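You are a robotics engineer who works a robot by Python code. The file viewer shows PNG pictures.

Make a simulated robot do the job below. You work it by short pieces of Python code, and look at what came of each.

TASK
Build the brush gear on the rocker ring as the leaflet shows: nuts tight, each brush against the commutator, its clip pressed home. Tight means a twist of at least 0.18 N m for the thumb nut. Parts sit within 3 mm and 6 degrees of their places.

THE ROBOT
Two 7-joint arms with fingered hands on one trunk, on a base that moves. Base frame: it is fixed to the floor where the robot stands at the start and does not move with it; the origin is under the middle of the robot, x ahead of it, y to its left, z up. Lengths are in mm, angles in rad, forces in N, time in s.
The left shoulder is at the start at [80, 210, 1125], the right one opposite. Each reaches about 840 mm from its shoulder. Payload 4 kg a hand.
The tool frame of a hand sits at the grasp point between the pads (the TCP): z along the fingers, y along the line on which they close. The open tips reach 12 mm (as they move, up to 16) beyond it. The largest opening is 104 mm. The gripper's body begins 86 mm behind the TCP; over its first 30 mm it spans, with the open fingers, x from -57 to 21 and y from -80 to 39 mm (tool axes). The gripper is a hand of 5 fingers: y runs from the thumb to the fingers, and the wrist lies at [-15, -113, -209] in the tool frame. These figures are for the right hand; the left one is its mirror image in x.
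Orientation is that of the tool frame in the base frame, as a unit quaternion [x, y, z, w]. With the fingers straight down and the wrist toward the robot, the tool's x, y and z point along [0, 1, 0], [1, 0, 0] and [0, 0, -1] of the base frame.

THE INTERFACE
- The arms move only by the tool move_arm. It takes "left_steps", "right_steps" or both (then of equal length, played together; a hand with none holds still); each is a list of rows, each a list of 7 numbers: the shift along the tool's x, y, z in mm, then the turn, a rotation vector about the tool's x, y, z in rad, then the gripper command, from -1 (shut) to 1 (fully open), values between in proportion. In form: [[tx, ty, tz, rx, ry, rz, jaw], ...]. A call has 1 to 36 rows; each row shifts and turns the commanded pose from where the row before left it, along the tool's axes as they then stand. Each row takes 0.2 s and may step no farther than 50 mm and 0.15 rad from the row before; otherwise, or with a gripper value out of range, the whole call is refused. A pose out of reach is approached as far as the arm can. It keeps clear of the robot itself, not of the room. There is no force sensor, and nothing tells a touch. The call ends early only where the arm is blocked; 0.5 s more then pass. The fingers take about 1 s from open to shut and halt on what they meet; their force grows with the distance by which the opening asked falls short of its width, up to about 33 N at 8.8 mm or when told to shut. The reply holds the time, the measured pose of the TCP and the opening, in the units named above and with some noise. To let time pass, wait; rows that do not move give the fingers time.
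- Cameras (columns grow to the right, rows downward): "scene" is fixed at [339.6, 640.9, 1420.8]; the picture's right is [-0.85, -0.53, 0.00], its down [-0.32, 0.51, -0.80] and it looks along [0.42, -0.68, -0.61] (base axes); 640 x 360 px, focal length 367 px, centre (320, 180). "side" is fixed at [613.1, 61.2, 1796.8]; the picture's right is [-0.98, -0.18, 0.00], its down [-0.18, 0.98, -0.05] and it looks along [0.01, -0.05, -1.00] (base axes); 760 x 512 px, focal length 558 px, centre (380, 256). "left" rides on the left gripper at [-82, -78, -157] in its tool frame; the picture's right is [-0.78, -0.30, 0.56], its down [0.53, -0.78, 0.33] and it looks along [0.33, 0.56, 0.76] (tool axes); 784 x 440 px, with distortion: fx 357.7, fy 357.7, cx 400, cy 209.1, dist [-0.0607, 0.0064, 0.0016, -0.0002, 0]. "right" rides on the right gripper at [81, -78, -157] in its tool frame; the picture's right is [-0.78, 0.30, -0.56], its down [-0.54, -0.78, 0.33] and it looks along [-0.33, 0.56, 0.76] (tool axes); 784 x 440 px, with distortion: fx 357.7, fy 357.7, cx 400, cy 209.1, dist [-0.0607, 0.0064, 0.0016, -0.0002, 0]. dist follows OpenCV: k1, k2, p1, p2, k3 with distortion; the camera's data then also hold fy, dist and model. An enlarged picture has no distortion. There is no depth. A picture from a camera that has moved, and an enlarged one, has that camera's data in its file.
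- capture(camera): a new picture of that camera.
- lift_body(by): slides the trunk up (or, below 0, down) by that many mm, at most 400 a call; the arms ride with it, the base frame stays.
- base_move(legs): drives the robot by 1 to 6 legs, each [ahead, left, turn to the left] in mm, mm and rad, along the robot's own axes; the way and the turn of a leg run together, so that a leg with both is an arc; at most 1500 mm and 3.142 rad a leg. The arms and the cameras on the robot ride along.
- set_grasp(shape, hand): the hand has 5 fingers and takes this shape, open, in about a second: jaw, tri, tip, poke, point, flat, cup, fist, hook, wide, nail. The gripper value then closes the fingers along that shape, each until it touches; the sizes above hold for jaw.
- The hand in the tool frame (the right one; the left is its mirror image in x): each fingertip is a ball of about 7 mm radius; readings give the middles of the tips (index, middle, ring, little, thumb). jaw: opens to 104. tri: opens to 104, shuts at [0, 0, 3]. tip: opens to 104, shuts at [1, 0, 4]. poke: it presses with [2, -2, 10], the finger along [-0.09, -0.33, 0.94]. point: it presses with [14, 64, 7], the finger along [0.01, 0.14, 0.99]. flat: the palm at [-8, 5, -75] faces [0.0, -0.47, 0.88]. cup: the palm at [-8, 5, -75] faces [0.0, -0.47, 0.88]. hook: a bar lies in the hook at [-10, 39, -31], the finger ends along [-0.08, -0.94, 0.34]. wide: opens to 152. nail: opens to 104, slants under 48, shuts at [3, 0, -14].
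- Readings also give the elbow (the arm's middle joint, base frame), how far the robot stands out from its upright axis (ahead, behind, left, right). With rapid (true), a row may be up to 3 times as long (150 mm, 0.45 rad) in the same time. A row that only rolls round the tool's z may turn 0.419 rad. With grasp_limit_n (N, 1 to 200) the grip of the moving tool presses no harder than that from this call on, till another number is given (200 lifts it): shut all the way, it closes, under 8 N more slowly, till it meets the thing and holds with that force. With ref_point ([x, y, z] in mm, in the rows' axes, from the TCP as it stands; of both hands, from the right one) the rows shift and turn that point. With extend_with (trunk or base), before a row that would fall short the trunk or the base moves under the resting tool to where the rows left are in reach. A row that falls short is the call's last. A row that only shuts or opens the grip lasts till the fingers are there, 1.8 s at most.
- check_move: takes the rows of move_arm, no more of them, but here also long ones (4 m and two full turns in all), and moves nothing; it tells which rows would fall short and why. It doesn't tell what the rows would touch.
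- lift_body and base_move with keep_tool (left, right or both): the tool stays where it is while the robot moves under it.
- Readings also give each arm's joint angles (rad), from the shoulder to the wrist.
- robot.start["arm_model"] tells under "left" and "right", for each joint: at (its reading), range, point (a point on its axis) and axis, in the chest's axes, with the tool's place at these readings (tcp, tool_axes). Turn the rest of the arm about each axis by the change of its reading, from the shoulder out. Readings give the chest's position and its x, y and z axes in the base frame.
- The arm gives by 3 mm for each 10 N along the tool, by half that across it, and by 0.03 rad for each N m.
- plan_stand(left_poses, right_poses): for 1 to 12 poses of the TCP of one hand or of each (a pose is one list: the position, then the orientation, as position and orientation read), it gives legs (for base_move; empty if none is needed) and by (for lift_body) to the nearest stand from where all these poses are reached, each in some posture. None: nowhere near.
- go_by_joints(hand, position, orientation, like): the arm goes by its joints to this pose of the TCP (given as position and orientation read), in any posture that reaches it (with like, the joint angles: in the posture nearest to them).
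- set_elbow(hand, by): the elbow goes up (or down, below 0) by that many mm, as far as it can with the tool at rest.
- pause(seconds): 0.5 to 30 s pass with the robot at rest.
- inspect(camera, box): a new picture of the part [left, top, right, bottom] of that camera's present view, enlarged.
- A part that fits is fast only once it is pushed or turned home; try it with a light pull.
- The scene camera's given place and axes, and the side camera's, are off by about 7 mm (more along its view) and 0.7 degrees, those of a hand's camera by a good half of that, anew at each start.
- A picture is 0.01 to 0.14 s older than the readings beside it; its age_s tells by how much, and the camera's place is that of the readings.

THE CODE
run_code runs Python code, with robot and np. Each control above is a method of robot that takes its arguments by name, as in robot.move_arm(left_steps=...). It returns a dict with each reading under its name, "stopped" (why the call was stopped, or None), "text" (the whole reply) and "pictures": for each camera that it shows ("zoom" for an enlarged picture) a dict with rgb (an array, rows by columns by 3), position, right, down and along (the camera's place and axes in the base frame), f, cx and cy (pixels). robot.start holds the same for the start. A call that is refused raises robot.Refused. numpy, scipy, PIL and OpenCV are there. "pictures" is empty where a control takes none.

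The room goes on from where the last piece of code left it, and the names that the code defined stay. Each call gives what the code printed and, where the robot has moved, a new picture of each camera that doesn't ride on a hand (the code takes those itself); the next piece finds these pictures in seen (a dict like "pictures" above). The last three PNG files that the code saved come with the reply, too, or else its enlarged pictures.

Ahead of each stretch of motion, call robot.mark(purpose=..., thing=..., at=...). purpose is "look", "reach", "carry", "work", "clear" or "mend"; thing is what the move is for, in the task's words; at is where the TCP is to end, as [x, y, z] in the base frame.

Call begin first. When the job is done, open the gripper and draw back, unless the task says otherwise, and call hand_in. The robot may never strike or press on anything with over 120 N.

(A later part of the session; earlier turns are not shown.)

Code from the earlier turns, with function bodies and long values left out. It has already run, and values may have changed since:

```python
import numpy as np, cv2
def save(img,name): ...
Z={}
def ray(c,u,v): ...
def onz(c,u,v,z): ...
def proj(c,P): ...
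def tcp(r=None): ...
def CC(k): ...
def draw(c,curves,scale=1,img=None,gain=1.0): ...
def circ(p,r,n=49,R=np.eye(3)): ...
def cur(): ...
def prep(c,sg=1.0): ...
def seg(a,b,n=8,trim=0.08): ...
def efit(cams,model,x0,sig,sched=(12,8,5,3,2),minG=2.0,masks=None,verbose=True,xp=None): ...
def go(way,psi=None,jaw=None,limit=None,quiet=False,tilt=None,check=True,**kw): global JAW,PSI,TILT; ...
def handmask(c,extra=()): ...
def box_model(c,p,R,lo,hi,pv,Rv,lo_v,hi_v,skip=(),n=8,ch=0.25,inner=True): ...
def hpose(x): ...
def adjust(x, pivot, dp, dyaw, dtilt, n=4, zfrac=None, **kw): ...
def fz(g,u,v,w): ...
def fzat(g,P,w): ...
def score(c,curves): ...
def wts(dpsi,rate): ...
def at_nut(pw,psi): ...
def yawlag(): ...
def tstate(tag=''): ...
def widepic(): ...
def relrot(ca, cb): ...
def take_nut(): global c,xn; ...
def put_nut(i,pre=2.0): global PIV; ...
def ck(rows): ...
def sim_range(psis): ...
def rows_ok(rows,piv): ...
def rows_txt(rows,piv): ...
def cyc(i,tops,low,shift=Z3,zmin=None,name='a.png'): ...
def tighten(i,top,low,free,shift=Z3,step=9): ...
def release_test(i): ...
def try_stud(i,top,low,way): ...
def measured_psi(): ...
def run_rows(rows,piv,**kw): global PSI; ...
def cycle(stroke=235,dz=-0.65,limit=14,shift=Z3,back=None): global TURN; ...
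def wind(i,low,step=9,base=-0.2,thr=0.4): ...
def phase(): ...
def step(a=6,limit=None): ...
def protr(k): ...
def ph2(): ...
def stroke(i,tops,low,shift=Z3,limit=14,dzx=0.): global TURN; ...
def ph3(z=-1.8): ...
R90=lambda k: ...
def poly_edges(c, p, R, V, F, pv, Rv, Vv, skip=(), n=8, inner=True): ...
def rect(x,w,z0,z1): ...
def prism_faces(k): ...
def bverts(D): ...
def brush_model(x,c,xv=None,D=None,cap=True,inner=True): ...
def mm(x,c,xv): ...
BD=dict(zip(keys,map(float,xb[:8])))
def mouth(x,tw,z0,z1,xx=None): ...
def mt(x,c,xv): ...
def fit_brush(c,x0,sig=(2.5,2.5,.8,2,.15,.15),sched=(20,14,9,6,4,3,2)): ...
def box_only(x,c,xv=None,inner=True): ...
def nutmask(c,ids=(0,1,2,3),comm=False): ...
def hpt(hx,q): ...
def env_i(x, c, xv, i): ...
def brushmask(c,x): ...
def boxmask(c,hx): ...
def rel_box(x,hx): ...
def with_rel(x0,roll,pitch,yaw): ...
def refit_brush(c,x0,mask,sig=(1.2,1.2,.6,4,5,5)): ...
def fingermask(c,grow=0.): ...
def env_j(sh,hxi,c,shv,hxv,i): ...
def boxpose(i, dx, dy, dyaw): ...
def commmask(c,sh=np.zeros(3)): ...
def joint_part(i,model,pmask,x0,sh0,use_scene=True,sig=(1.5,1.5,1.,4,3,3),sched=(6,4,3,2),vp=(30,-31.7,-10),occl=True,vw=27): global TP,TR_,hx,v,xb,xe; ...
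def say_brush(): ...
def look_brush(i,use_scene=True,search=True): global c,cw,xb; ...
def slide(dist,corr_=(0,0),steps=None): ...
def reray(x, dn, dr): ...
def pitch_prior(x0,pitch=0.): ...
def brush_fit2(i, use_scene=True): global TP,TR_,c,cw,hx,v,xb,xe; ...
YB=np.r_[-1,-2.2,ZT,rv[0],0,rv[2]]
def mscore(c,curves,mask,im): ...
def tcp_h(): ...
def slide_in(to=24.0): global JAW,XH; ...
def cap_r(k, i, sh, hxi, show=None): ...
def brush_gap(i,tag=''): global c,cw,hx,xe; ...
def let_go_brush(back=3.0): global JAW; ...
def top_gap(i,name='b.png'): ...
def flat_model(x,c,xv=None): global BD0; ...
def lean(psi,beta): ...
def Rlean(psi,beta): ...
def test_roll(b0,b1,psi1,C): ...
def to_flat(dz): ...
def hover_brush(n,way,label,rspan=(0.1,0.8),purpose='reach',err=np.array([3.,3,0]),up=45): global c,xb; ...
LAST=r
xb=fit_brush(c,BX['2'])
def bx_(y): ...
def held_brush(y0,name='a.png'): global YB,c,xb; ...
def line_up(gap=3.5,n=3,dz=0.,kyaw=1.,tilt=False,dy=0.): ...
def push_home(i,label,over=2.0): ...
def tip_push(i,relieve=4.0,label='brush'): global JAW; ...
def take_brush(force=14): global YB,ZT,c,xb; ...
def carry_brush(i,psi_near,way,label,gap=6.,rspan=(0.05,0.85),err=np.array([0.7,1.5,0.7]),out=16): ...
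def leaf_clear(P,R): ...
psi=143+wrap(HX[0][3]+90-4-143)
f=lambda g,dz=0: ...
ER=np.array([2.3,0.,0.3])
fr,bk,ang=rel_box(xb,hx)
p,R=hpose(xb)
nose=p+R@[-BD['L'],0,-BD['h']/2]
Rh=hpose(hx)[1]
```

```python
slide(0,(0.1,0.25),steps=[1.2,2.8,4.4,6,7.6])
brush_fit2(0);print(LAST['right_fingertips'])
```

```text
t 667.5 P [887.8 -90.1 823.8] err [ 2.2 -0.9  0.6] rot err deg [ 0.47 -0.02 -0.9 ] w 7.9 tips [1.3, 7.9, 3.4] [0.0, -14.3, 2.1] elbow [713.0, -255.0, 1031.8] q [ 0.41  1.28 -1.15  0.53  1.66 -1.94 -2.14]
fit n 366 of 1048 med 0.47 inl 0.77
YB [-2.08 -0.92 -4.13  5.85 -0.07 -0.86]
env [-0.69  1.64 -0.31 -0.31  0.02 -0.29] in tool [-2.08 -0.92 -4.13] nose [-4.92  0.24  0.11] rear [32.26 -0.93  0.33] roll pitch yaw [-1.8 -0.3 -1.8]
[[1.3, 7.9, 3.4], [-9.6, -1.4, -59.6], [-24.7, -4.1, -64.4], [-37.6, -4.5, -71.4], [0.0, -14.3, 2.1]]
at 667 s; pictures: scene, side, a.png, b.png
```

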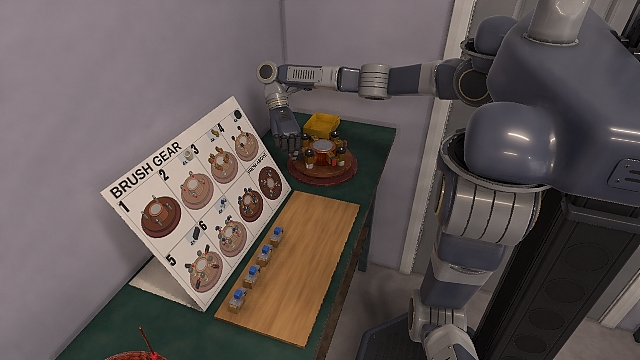

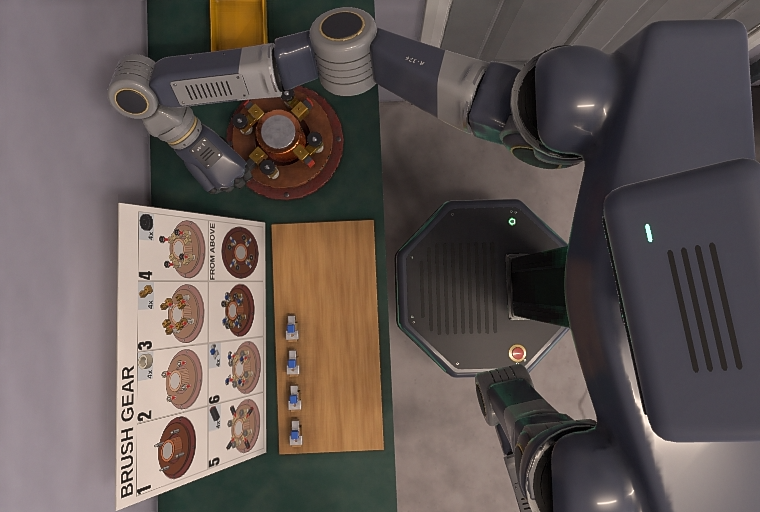

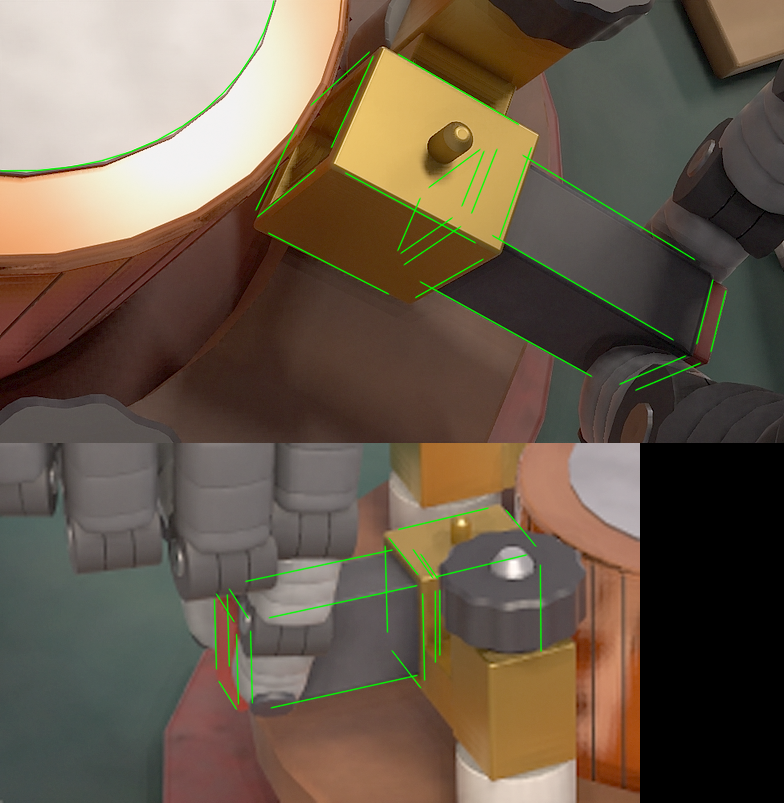

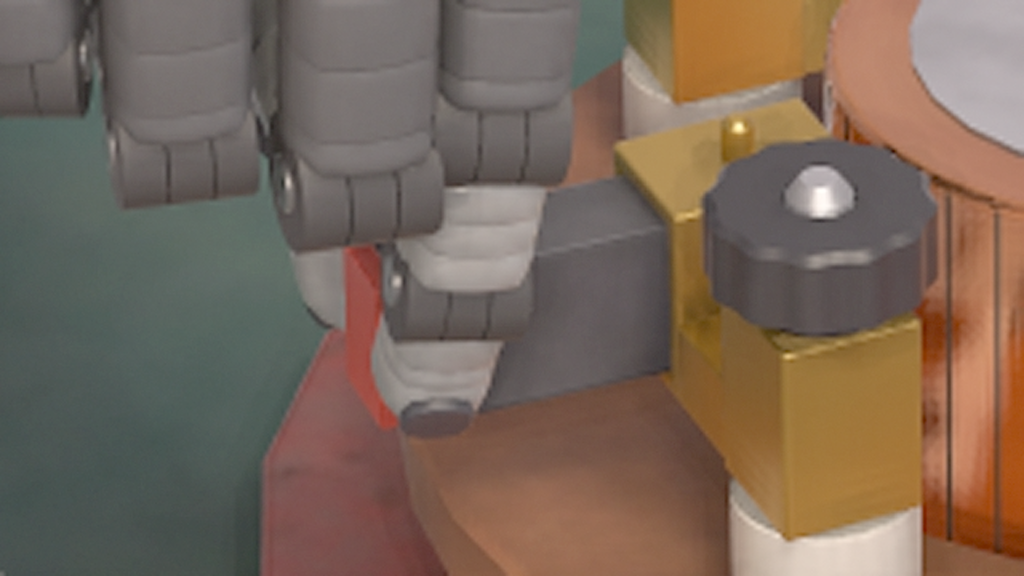

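```python
push_home(0,'last brush',over=-3.5)
tip_push(0,relieve=0.0,label='last brush')
```

```text
to go 18.677372424875074
t 669.2 P [ 878.1 -104.9  824.4] err [ 3.4 -0.6  1.4] rot err deg [ 0.52 -0.12 -0.8 ] w 7.4 tips [1.3, 7.9, 3.4] [0.0, -14.3, 2.1] elbow [704.2, -277.5, 1024.5] q [ 0.49  1.26 -1.19  0.64  1.69 -1.94 -2.11]
fit n 319 of 780 med 0.56 inl 0.76
 env [ 0.72  1.86 -0.6   0.6   0.05  0.3 ] cap from/to radius, joint in box [81.48 84.13 22.65] gap 6.12 tcp_h [ 19.4 -30.2  -4.9] [1.3, 7.9, 3.4] [0.0, -14.3, 2.1]
t 673.6 P [ 883.1 -100.5  823.8] err [ 4.2 -0.7  0.8] rot err deg [ 0.52 -0.12 -0.8 ] w 0.0 tips [2.1, 5.2, 3.9] [-1.2, -3.7, 3.5] elbow [715.8, -267.3, 1032.1] q [ 0.46  1.27 -1.18  0.59  1.68 -1.94 -2.13]
fit n 324 of 780 med 0.52 inl 0.77
 env [ 0.56  1.5  -0.83  0.23 -0.03 -0.27] cap from/to radius, joint in box [76.8  77.9  18.35] gap 1.44 tcp_h [ 27.2 -31.4  -5.8] [2.1, 5.2, 3.9] [-1.2, -3.7, 3.5]
at 674 s; pictures: scene, side, a.png, b.png
```

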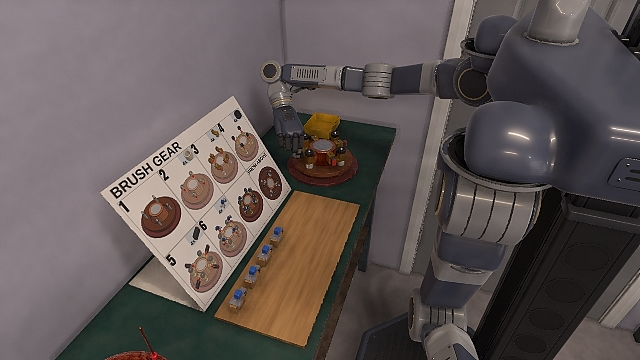

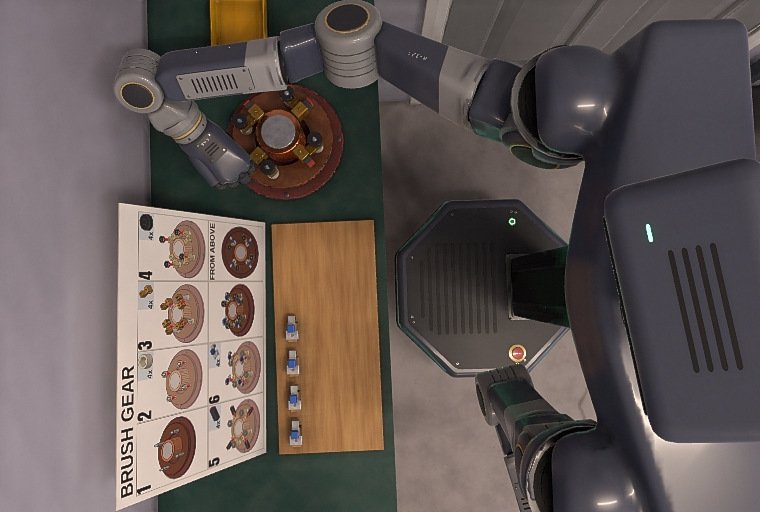

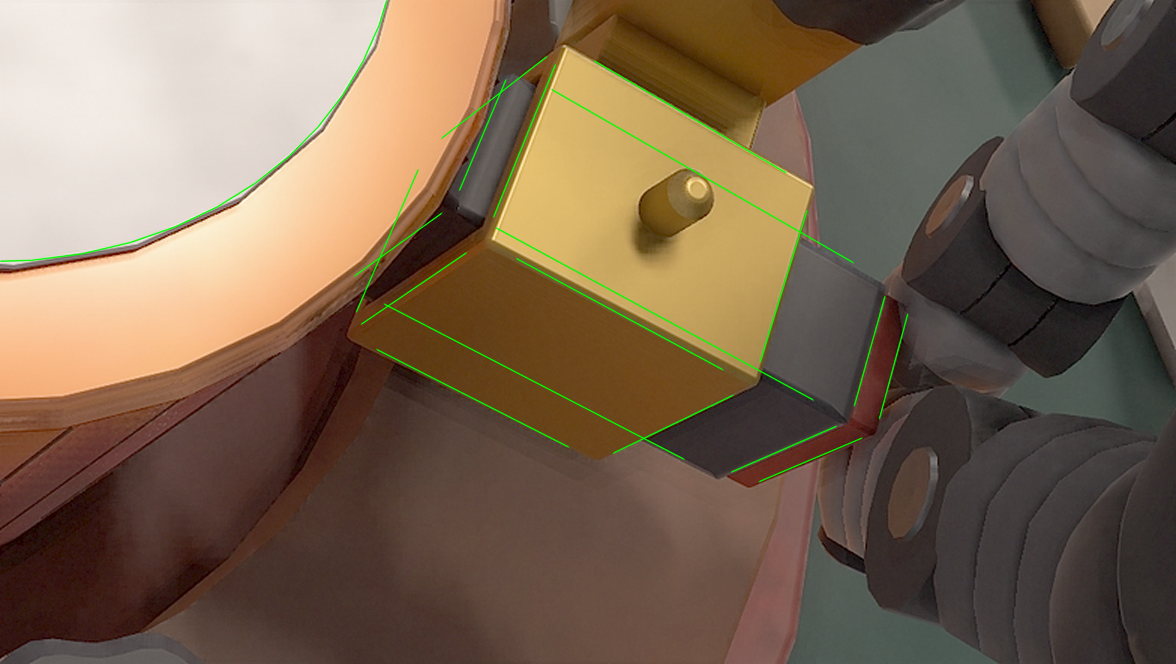

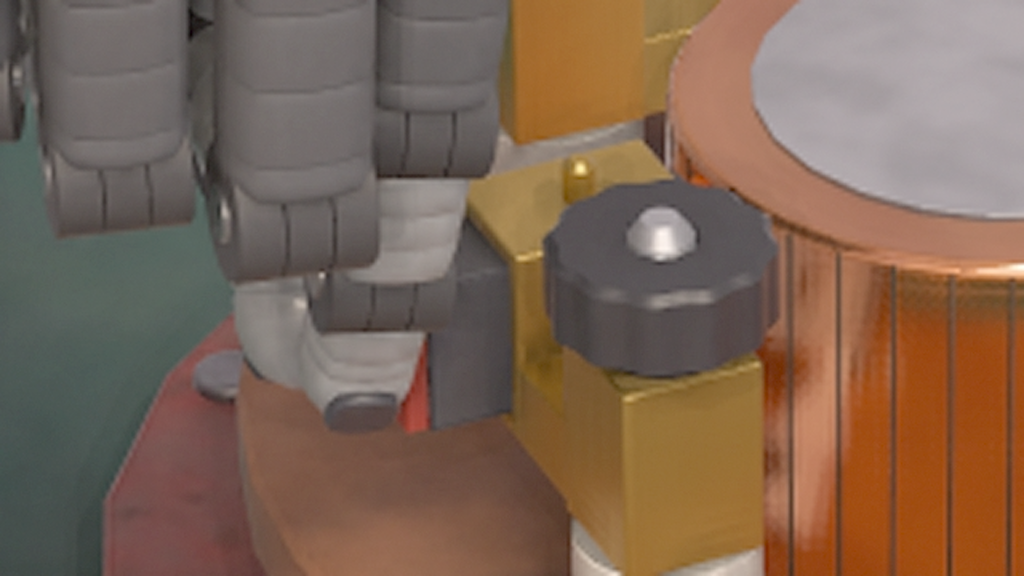

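```python
slide(0,(0,0),steps=[1.6])
brush_gap(0)
```

```text
t 674.3 P [ 882.8 -100.5  824.5] err [4.8 0.6 1.5] rot err deg [ 0.52 -0.12 -0.9 ] w 0.0 tips [2.9, 5.6, 4.3] [-0.9, -4.8, 2.7] elbow [710.2, -266.2, 1029.0] q [ 0.46  1.27 -1.18  0.6   1.68 -1.94 -2.13]
fit n 325 of 780 med 0.51 inl 0.77
 env [ 2.65  1.25 -0.01  0.12 -0.07 -0.16] cap from/to radius, joint in box [76.74 77.94 18.4 ] gap 1.38 tcp_h [ 26.  -31.5  -6.1] [2.9, 5.6, 4.3] [-0.9, -4.8, 2.7]
at 674 s; pictures: scene, side, a.png, b.png
```

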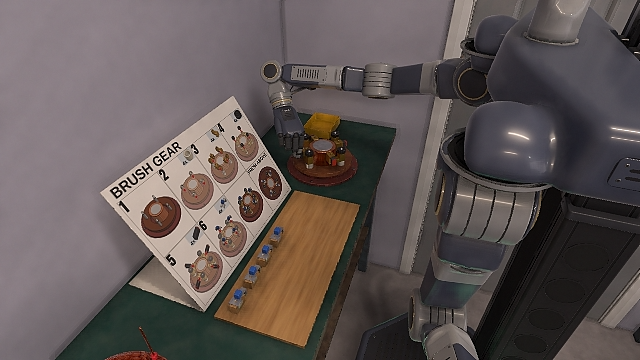

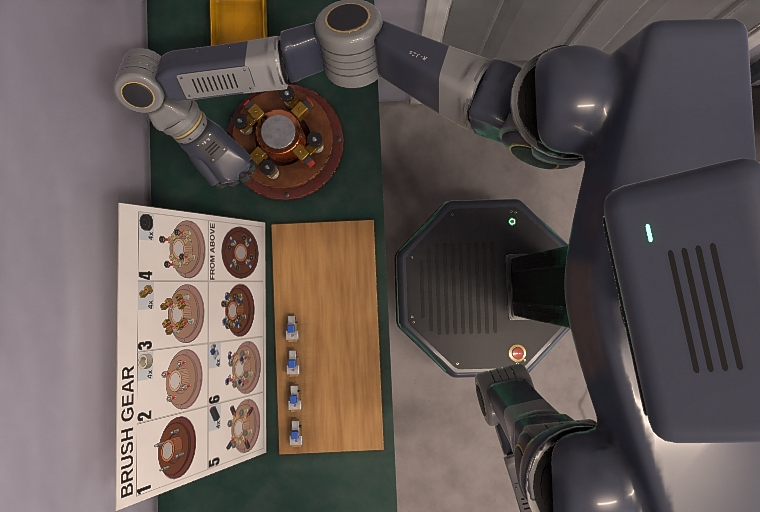

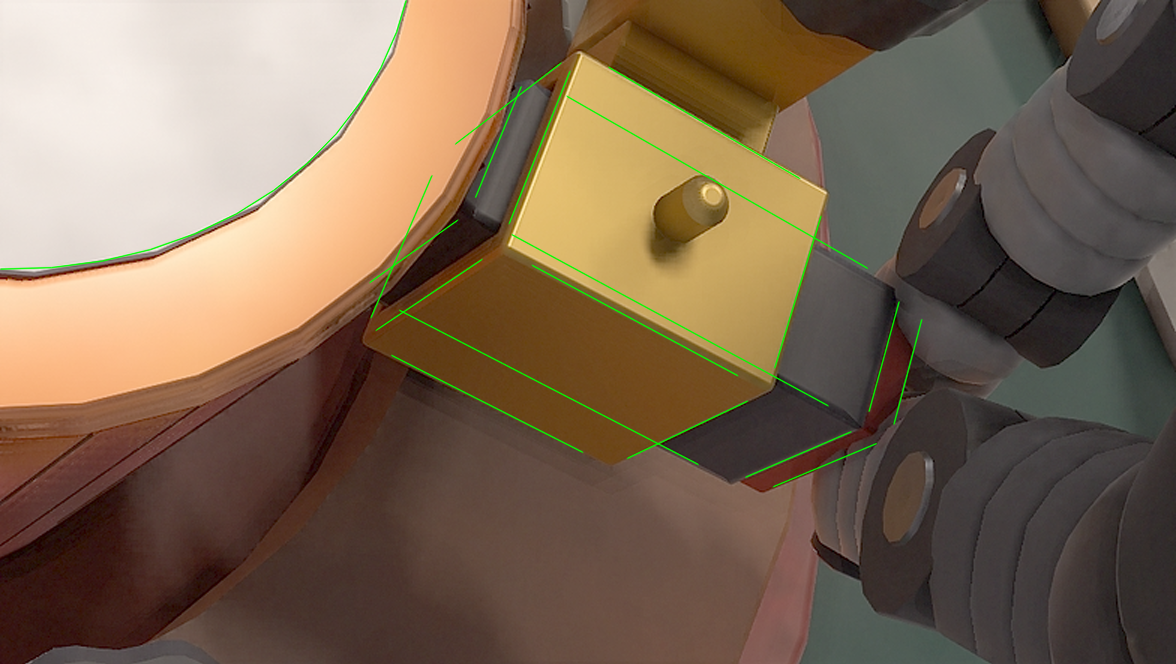

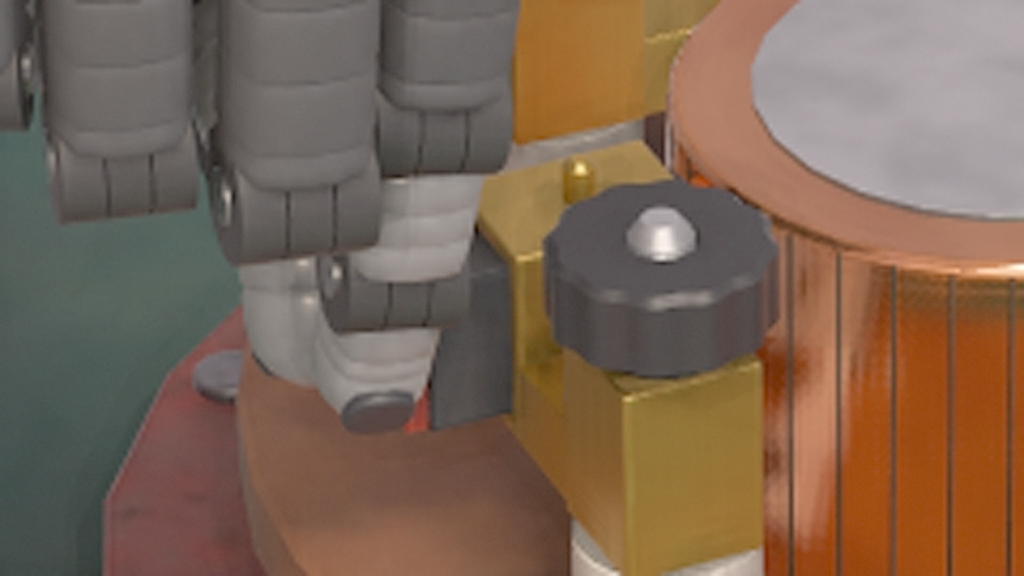

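```python
CS=[fz('side',293,v,60) for v in (328,362,398,433)];CV=[fz('scene',u,v,42) for u,v in((276,236),(264,254),(252,275),(238,299))]
save(np.hstack([draw(k,[],gain=1.4)[:,230:530] for k in CS]),'a.png')
save(np.vstack([np.hstack([draw(k,[],gain=1.5) for k in CV[:2]]),np.hstack([draw(k,[],gain=1.5) for k in CV[2:]])]),'b.png')
for k in Z:
    if not k.startswith('r'): continue
    cc=CC(k);H,W=cc['rgb'].shape[:2]
    for n,p in enumerate([(770,165),(757,227),(745,290),(733,352)]):
        p=np.r_[p,790];z=(p-cc['position'])@cc['along']
        if z<50: continue
        uu,vv=proj(cc,p)[0]
        if 0<uu<W and 0<vv<H and cc['f']/z>2.5: print(k,n,round(uu),round(vv),round(cc['f']/z,1))
```

```text
r_b2 1 731 60 2.8
r2_clip 0 666 250 5.0
r2_clip 1 323 80 5.3
r3_c 0 759 14 3.6
r_clipA 0 611 347 7.2
r_clipA 1 217 30 7.9
r_hB 0 722 347 4.4
r_hB 1 741 161 3.9
r_hB 2 760 9 3.6
r41 2 768 128 4.5
r166 0 411 413 5.0
r166 1 487 191 4.2
r166 2 543 28 3.7
r167 0 458 425 5.0
r167 1 528 200 4.3
r167 2 579 35 3.7
at 674 s; pictures: a.png, b.png
```

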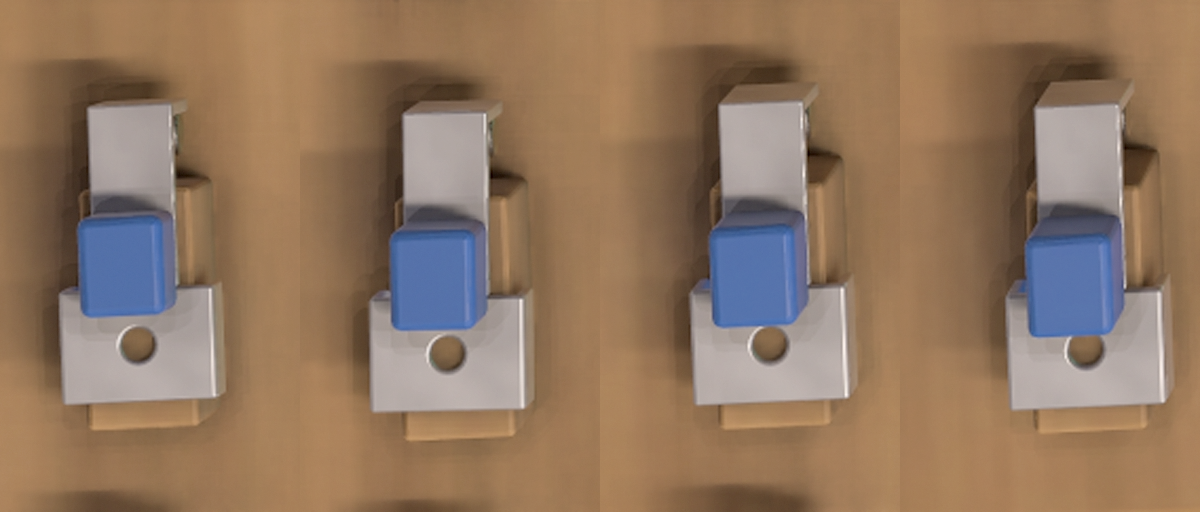

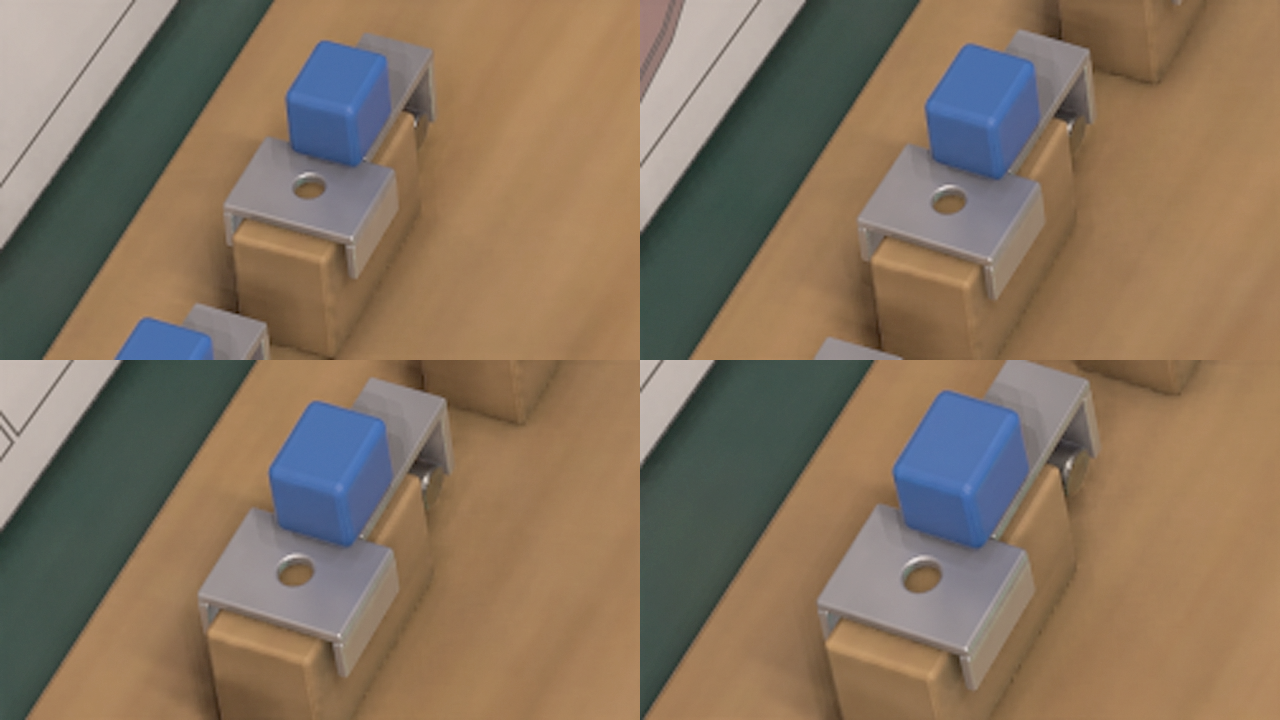

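```python
CD=dict(a=8.2,b=8.2,W=11.3,w=5.95,T=34.3,k0=6.0,k1=20.2,kw=6.0,kh=12.0,fh=7.5,eh=14.,rh=2.6);CD0=dict(CD)
def hidden(c,p,R,pts,lo,hi):
    o=R.T@(c['position']-p);q=(pts-p)@R;d=o-q
    with np.errstate(all='ignore'):
        t1=(np.array(lo)-q)/d;t2=(np.array(hi)-q)/d
    tn=np.minimum(t1,t2).max(1);tf=np.maximum(t1,t2).min(1);return (tn<tf)&(tf>0.004)
def clip_curves(D,d):
    S=lambda a,b,n=7:seg(a,b,n,0.1);o=[]
    # plate
    o+=[S([-D['a'],-D['W'],-.1],[-D['a'],D['W'],-.1],10),circ([0,0,0],D['rh'],20)]
    for s in(-1,1):
        o+=[S([-D['a'],s*(D['W']-.1),-.1],[D['b'],s*(D['W']-.1),-.1]),S([D['b'],s*D['w'],-.1],[D['b'],s*D['W'],-.1],3),S([D['k1'],s*D['w'],-.1],[D['T'],s*D['w'],-.1])]
        if s*d[1]>D['W']+15: o+=[S([-D['a'],s*D['W'],-D['fh']],[D['b'],s*D['W'],-D['fh']]),S([-D['a'],s*D['W'],0],[-D['a'],s*D['W'],-D['fh']],4),S([D['b'],s*D['W'],0],[D['b'],s*D['W'],-D['fh']],4),S([D['T'],s*D['w'],0],[D['T'],s*D['w'],-D['eh']],5)]
    o+=[S([D['T']-.1,-D['w'],-.1],[D['T']-.1,D['w'],-.1],6)]
    if d[0]>D['T']+15: o+=[S([D['T'],-D['w'],-D['eh']],[D['T'],D['w'],-D['eh']],6)]
    return o
def clip_model(x,c,xv=None,D=None,knob=True):
    D=D or CD;p,R=hpose(x);pv,Rv=hpose(x if xv is None else xv);d=Rv.T@(c['position']-pv)
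    kb=lambda D:([D['k0'],-D['kw'],0],[D['k1'],D['kw'],D['kh']]);lo,hi=kb(CD0);out=[]
    for q,qv in zip(clip_curves(D,d),clip_curves(CD0,d)):
        keep=~hidden(c,pv,Rv,pv+qv@Rv.T,np.array(lo)-[.6,.6,0],np.array(hi)+.6)
        if keep.sum()>=3: out.append(p+q[keep]@R.T)
    if knob: out+=box_model(c,p,R,*kb(D),pv,Rv,lo,hi,n=7,ch=0.7,inner=False)
    return out
CX=[]
for k,(uu,vv) in zip(CS,((367,345),(376,353),(398,344),(414,348))):
    CX.append(np.r_[onz(k,uu,vv,790),-79.3,0,0])
print(np.round(CX,1))
def trial(z): return sum(score(k,clip_model(np.r_[onz(s,uu,vv,z),-79.3,0,0],k)) for k,s,(uu,vv) in zip(CV,CS,((367,345),(376,353),(398,344),(414,348))))
print([(z,round(trial(z))) for z in range(782,798)])
save(np.hstack([draw(k,clip_model(x,k),gain=1.4)[:,230:530] for k,x in zip(CS,CX)]),'a.png')
save(np.vstack([draw(CC(k),sum([clip_model(x,CC(k)) for x in CX[:2]],[]),gain=1.4) for k in ('r_clipA','r2_clip')]),'b.png')
```

```text
[[752.3 173.  790.  -79.3   0.    0. ]
 [739.6 232.9 790.  -79.3   0.    0. ]
 [725.  293.3 790.  -79.3   0.    0. ]
 [711.3 353.4 790.  -79.3   0.    0. ]]
[(782, 8), (783, 9), (784, 9), (785, 10), (786, 11), (787, 10), (788, 12), (789, 15), (790, 19), (791, 17), (792, 12), (793, 10), (794, 9), (795, 8), (796, 7), (797, 7)]
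at 674 s; pictures: a.png, b.png
```

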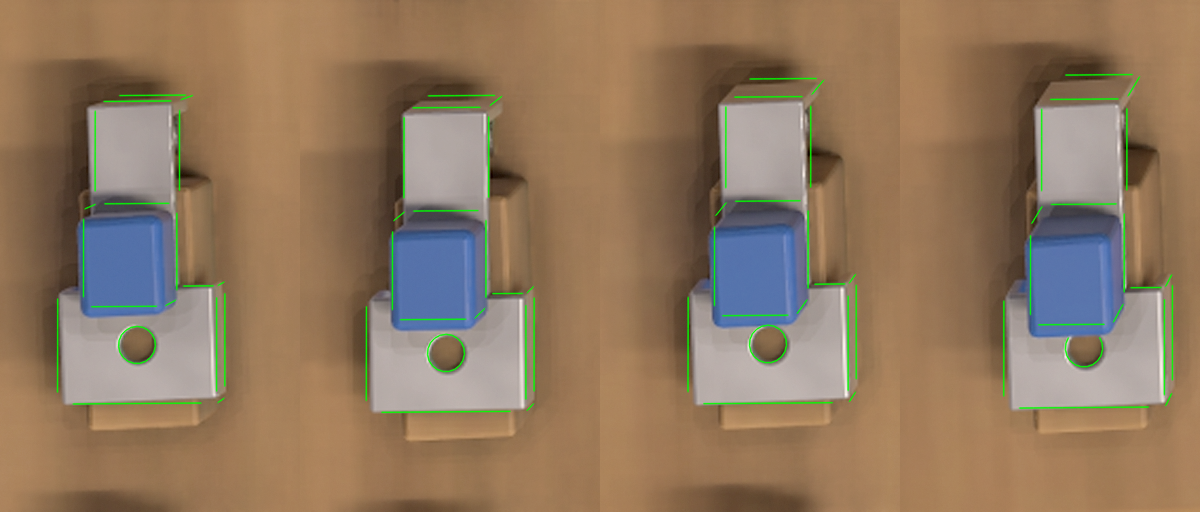

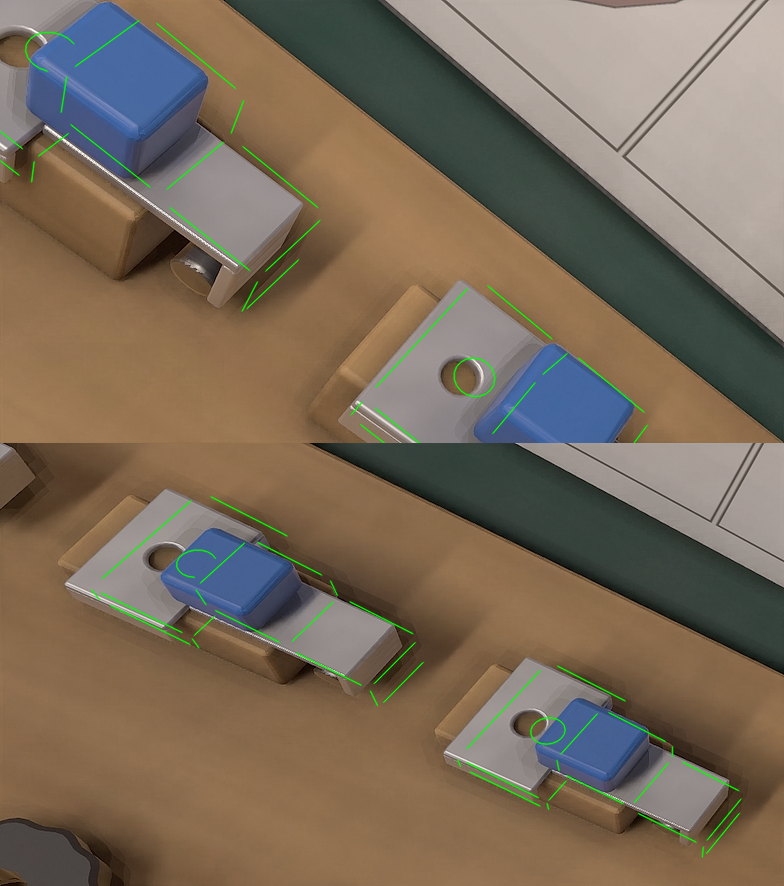

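```python
CD.update(W=10.9,T=33.7,k0=4.8,k1=19.0);CD0=dict(CD)
for j in range(4): CX[j]=efit([CS[j],CV[j]],clip_model,CX[j],[1.5,1.5,1,1.5,.05,.05],sched=(8,6,4,3,2),minG=1.5)
print(np.round(CX,1))
views=[(CS[j],j) for j in range(4)]+[(CV[j],j) for j in range(4)];X0=[CX[j][:4] for k,j in views]
for k,j in (('r_clipA',0),('r_clipA',1),('r2_clip',0),('r2_clip',1),('r_hB',0)):
    cc=CC(k);imc=prep(cc);mk=handmask(cc)
    x=max((CX[j]+[dx,dy,0,0,0,0] for dx in np.arange(-5,5.1,.5) for dy in np.arange(-2,6.1,.5)),key=lambda x:mscore(cc,clip_model(x,cc),mk,imc))
    x=efit([cc],clip_model,x,[2,2,1,1,.05,.05],sched=(5,4,3,2),masks=[mk],minG=1.5);print(k,j,x.round(1));views.append((cc,j));X0.append(x[:4])
keys=list(CD);n=len(keys);cams=[dict(k,vi=a) for a,(k,j) in enumerate(views)]
def mm(x,c,xv):
    j=c['vi'];D=dict(zip(keys,x[:n]));return clip_model(np.r_[x[n+4*j:n+4+4*j],0,0],c,np.r_[xv[n+4*j:n+4+4*j],0,0],D)
x=efit(cams,mm,np.r_[[CD[k] for k in keys],np.ravel(X0)],[1.]*n+[1.5,1.5,.7,1]*len(cams),sched=(5,4,3,2),minG=1.5)
CD=dict(zip(keys,map(float,x[:n])));print({k:round(v,2) for k,v in CD.items()});print(x[n:].reshape(-1,4).round(1))
save(np.vstack([draw(cams[8],mm(x,cams[8],x)+mm(x,cams[9],x),gain=1.4),draw(cams[10],mm(x,cams[10],x)+mm(x,cams[11],x),gain=1.4)]),'b.png')
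save(np.hstack([draw(cams[a],mm(x,cams[a],x),gain=1.5) for a in (4,7)]),'a.png');CD0=dict(CD)
for j in range(4): CX[j]=np.r_[x[n+4*j:n+4+4*j],0,0]
```

```text
fit n 226 of 257 med 0.73 inl 0.59
fit n 213 of 253 med 0.73 inl 0.61
fit n 220 of 251 med 0.91 inl 0.54
fit n 212 of 252 med 0.61 inl 0.68
[[752.  172.9 791.2 -77.2  -0.    0. ]
 [739.2 233.  791.4 -78.6  -0.    0. ]
 [724.6 293.1 791.4 -77.2  -0.    0. ]
 [710.9 353.4 790.8 -77.1  -0.    0. ]]
fit n 67 of 127 med 0.57 inl 0.78
r_clipA 0 [750.8 173.9 790.8 -77.   -0.    0. ]
fit n 73 of 123 med 0.29 inl 0.71
r_clipA 1 [736.5 234.3 791.8 -77.2  -0.    0. ]
fit n 124 of 129 med 0.66 inl 0.65
r2_clip 0 [751.2 175.9 791.1 -77.2  -0.    0. ]
fit n 123 of 125 med 0.92 inl 0.54
r2_clip 1 [737.4 236.1 791.3 -77.2  -0.    0. ]
numpy/_core/fromnumeric.py:3860: RuntimeWarning: Mean of empty slice.
  return _methods._mean(a, axis=axis, dtype=dtype,
numpy/_core/_methods.py:144: RuntimeWarning: invalid value encountered in scalar divide
  ret = ret.dtype.type(ret / rcount)
code29:30: RuntimeWarning: Mean of empty slice.
  if verbose: print('fit n',len(r),'of',sum(len(m[2]) for m in M),'med',np.median(np.abs(r)).round(2),'inl',(np.abs(r)<1).mean().round(2))
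fit n 0 of 104 med nan inl nan
r_hB 0 [747.  170.9 791.2 -77.2  -0.    0. ]
fit n 1413 of 1621 med 0.45 inl 0.8
{'a': 7.81, 'b': 7.89, 'W': 10.89, 'w': 5.91, 'T': 33.65, 'k0': 5.02, 'k1': 18.84, 'kw': 5.92, 'kh': 12.99, 'fh': 8.67, 'eh': 15.08, 'rh': 2.52}
[[752.  172.9 791.2 -77.2]
 [739.3 232.9 791.4 -78.7]
 [724.7 293.2 791.4 -77.2]
 [711.  353.5 790.7 -77.2]
 [751.7 173.1 791.1 -77.1]
 [738.8 233.2 791.3 -78.7]
 [724.3 293.3 791.2 -77.2]
 [710.9 353.2 790.8 -77.2]
 [750.6 174.2 791.  -77.3]
 [736.6 234.2 791.6 -77.1]
 [751.2 175.8 791.4 -77.1]
 [737.3 236.1 791.7 -77.1]
 [746.5 171.4 791.3 -77.2]]
at 674 s; pictures: b.png, a.png
```

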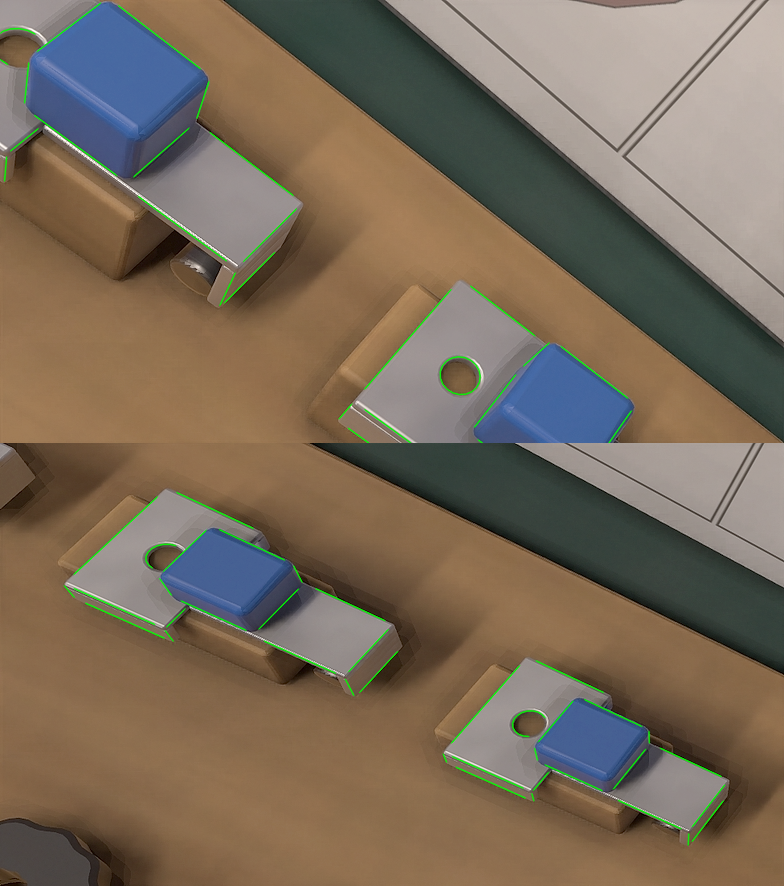

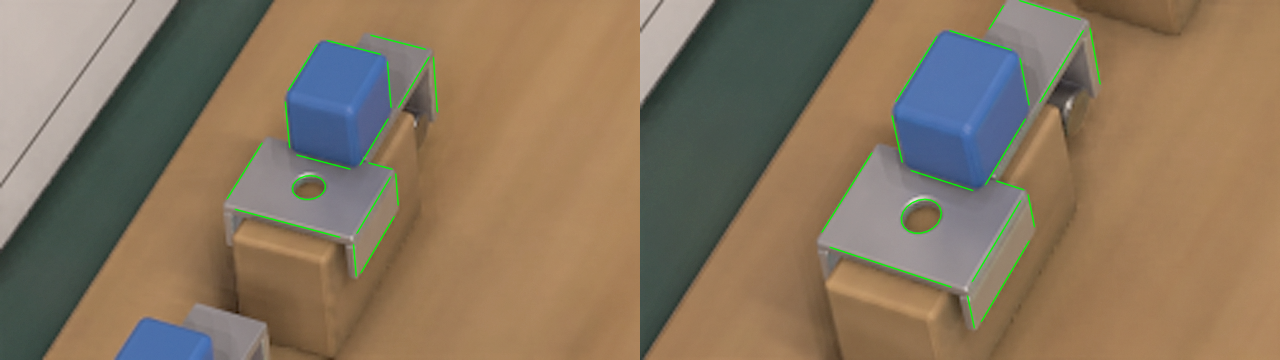

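```python
k=cams[9];xc=np.r_[x[n+36:n+40],0,0];p,R=hpose(xc);print(R.T@(k['position']-p))
def onplane(k,u,v,p,R,ax,val):
    o,d=ray(k,u,v);o=R.T@(o-p);d=R.T@d;return o+d*(val-o[ax])/d[ax]
im=draw(k,[],gain=1.8,scale=6)[200*6:330*6,140*6:320*6];save(im,'a.png')
for yy in (-5.9,-5,-4): print(yy,[onplane(k,u_,v_,p,R,1,yy).round(1) for u_,v_ in((170.5,262),(178,284),(193,294),(207,294),(181,258),(197,272))])
save(draw(CC('r167'),[],gain=1.6,scale=3)[100:1200,1100:2100],'b.png')
save(draw(fz('scene',245,296,40),[],gain=1.8,scale=2),'c.png')
```

```text
[ 54.20044869 -71.26803568 168.01920374]
-5.9 [array([ 26.2,  -5.9, -11.3]), array([ 28. ,  -5.9, -16.1]), array([ 30.1,  -5.9, -15.8]), array([ 31.7,  -5.9, -12.9]), array([27.2, -5.9, -8.1]), array([29.6, -5.9, -8.7])]
-5 [array([ 25.8,  -5. , -13.8]), array([ 27.6,  -5. , -18.6]), array([ 29.8,  -5. , -18.4]), array([ 31.4,  -5. , -15.4]), array([ 26.8,  -5. , -10.5]), array([ 29.2,  -5. , -11.2])]
-4 [array([ 25.4,  -4. , -16.5]), array([ 27.2,  -4. , -21.4]), array([ 29.4,  -4. , -21.2]), array([ 31. ,  -4. , -18.2]), array([ 26.4,  -4. , -13.2]), array([ 28.8,  -4. , -13.9])]
at 674 s; pictures: a.png, b.png, c.png
```

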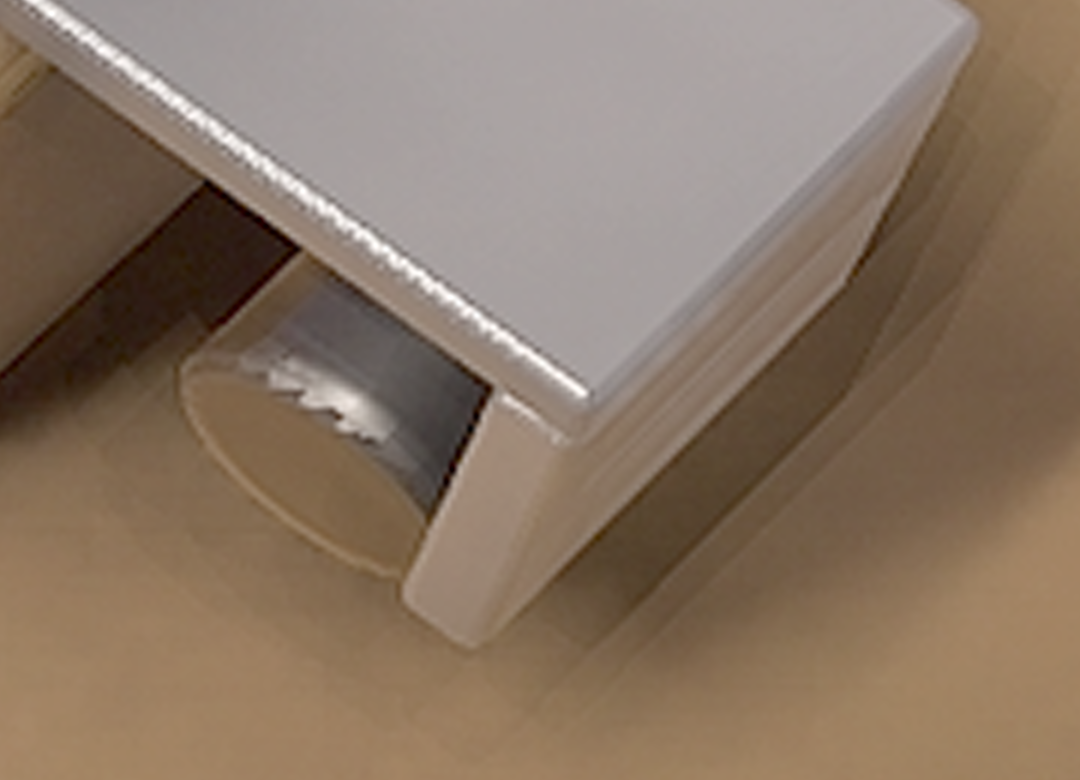

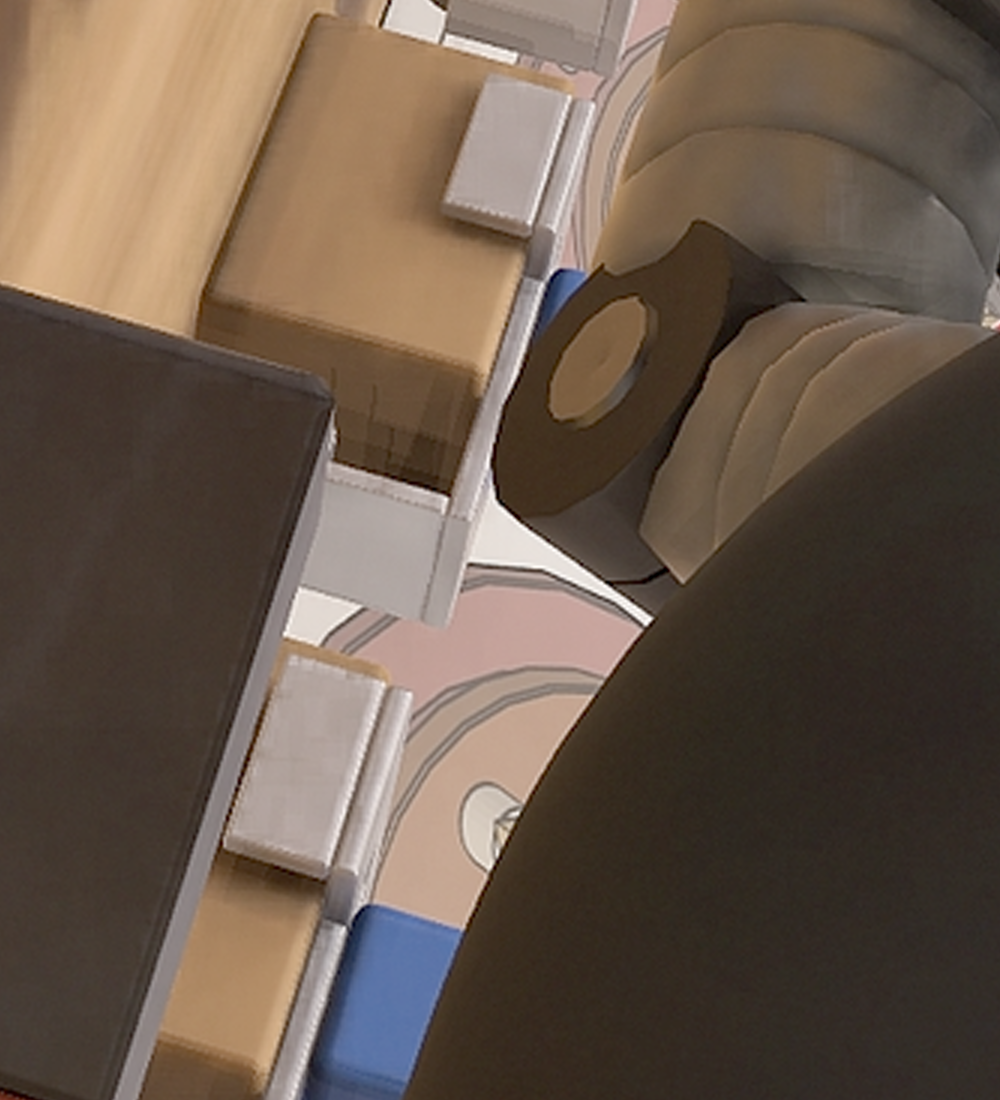

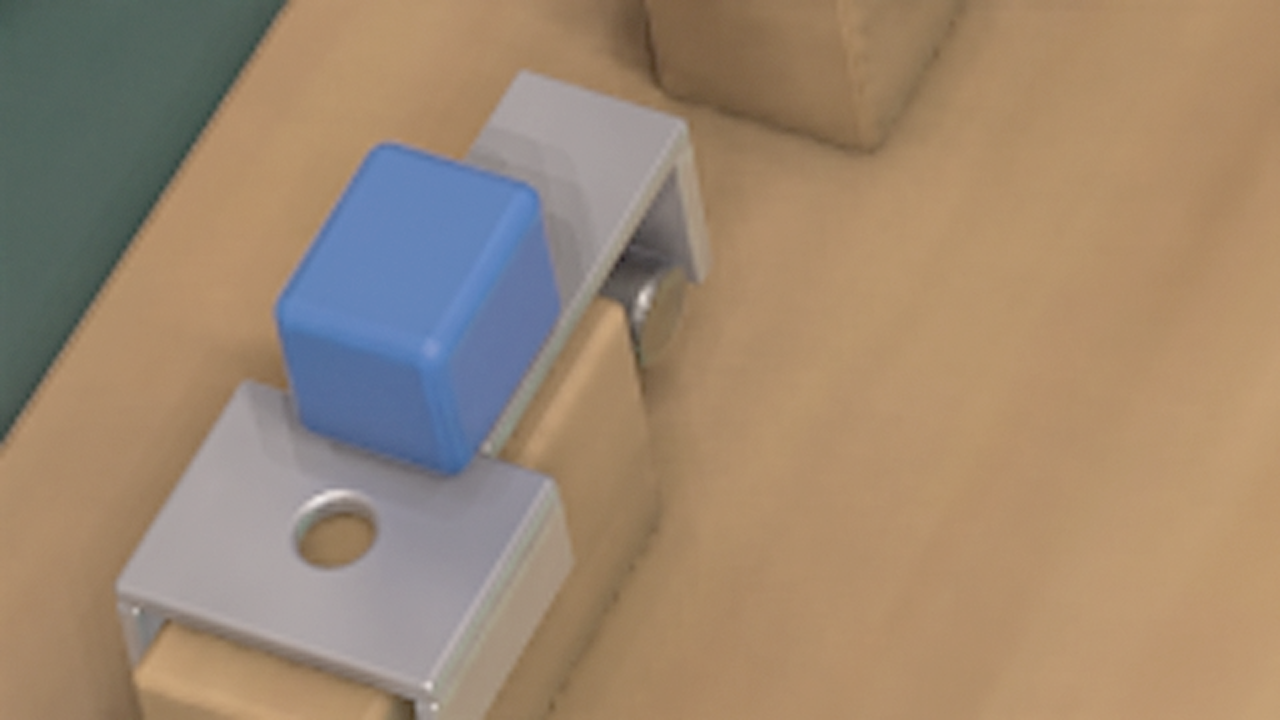

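```python
c1=fzat('side',[730,263,790],190); save(draw(c1,[],gain=1.2),'a.png')
c2=fzat('scene',[730,263,790],170); save(draw(c2,[],gain=1.2),'b.png')
c3=fzat('scene',[880,210,900],260); save(draw(c3,[],gain=1.0),'c.png')
print(c1['rgb'].shape,c2['rgb'].shape)
```

```text
(512, 760, 3) (360, 640, 3)
at 674 s; pictures: a.png, b.png, c.png
```

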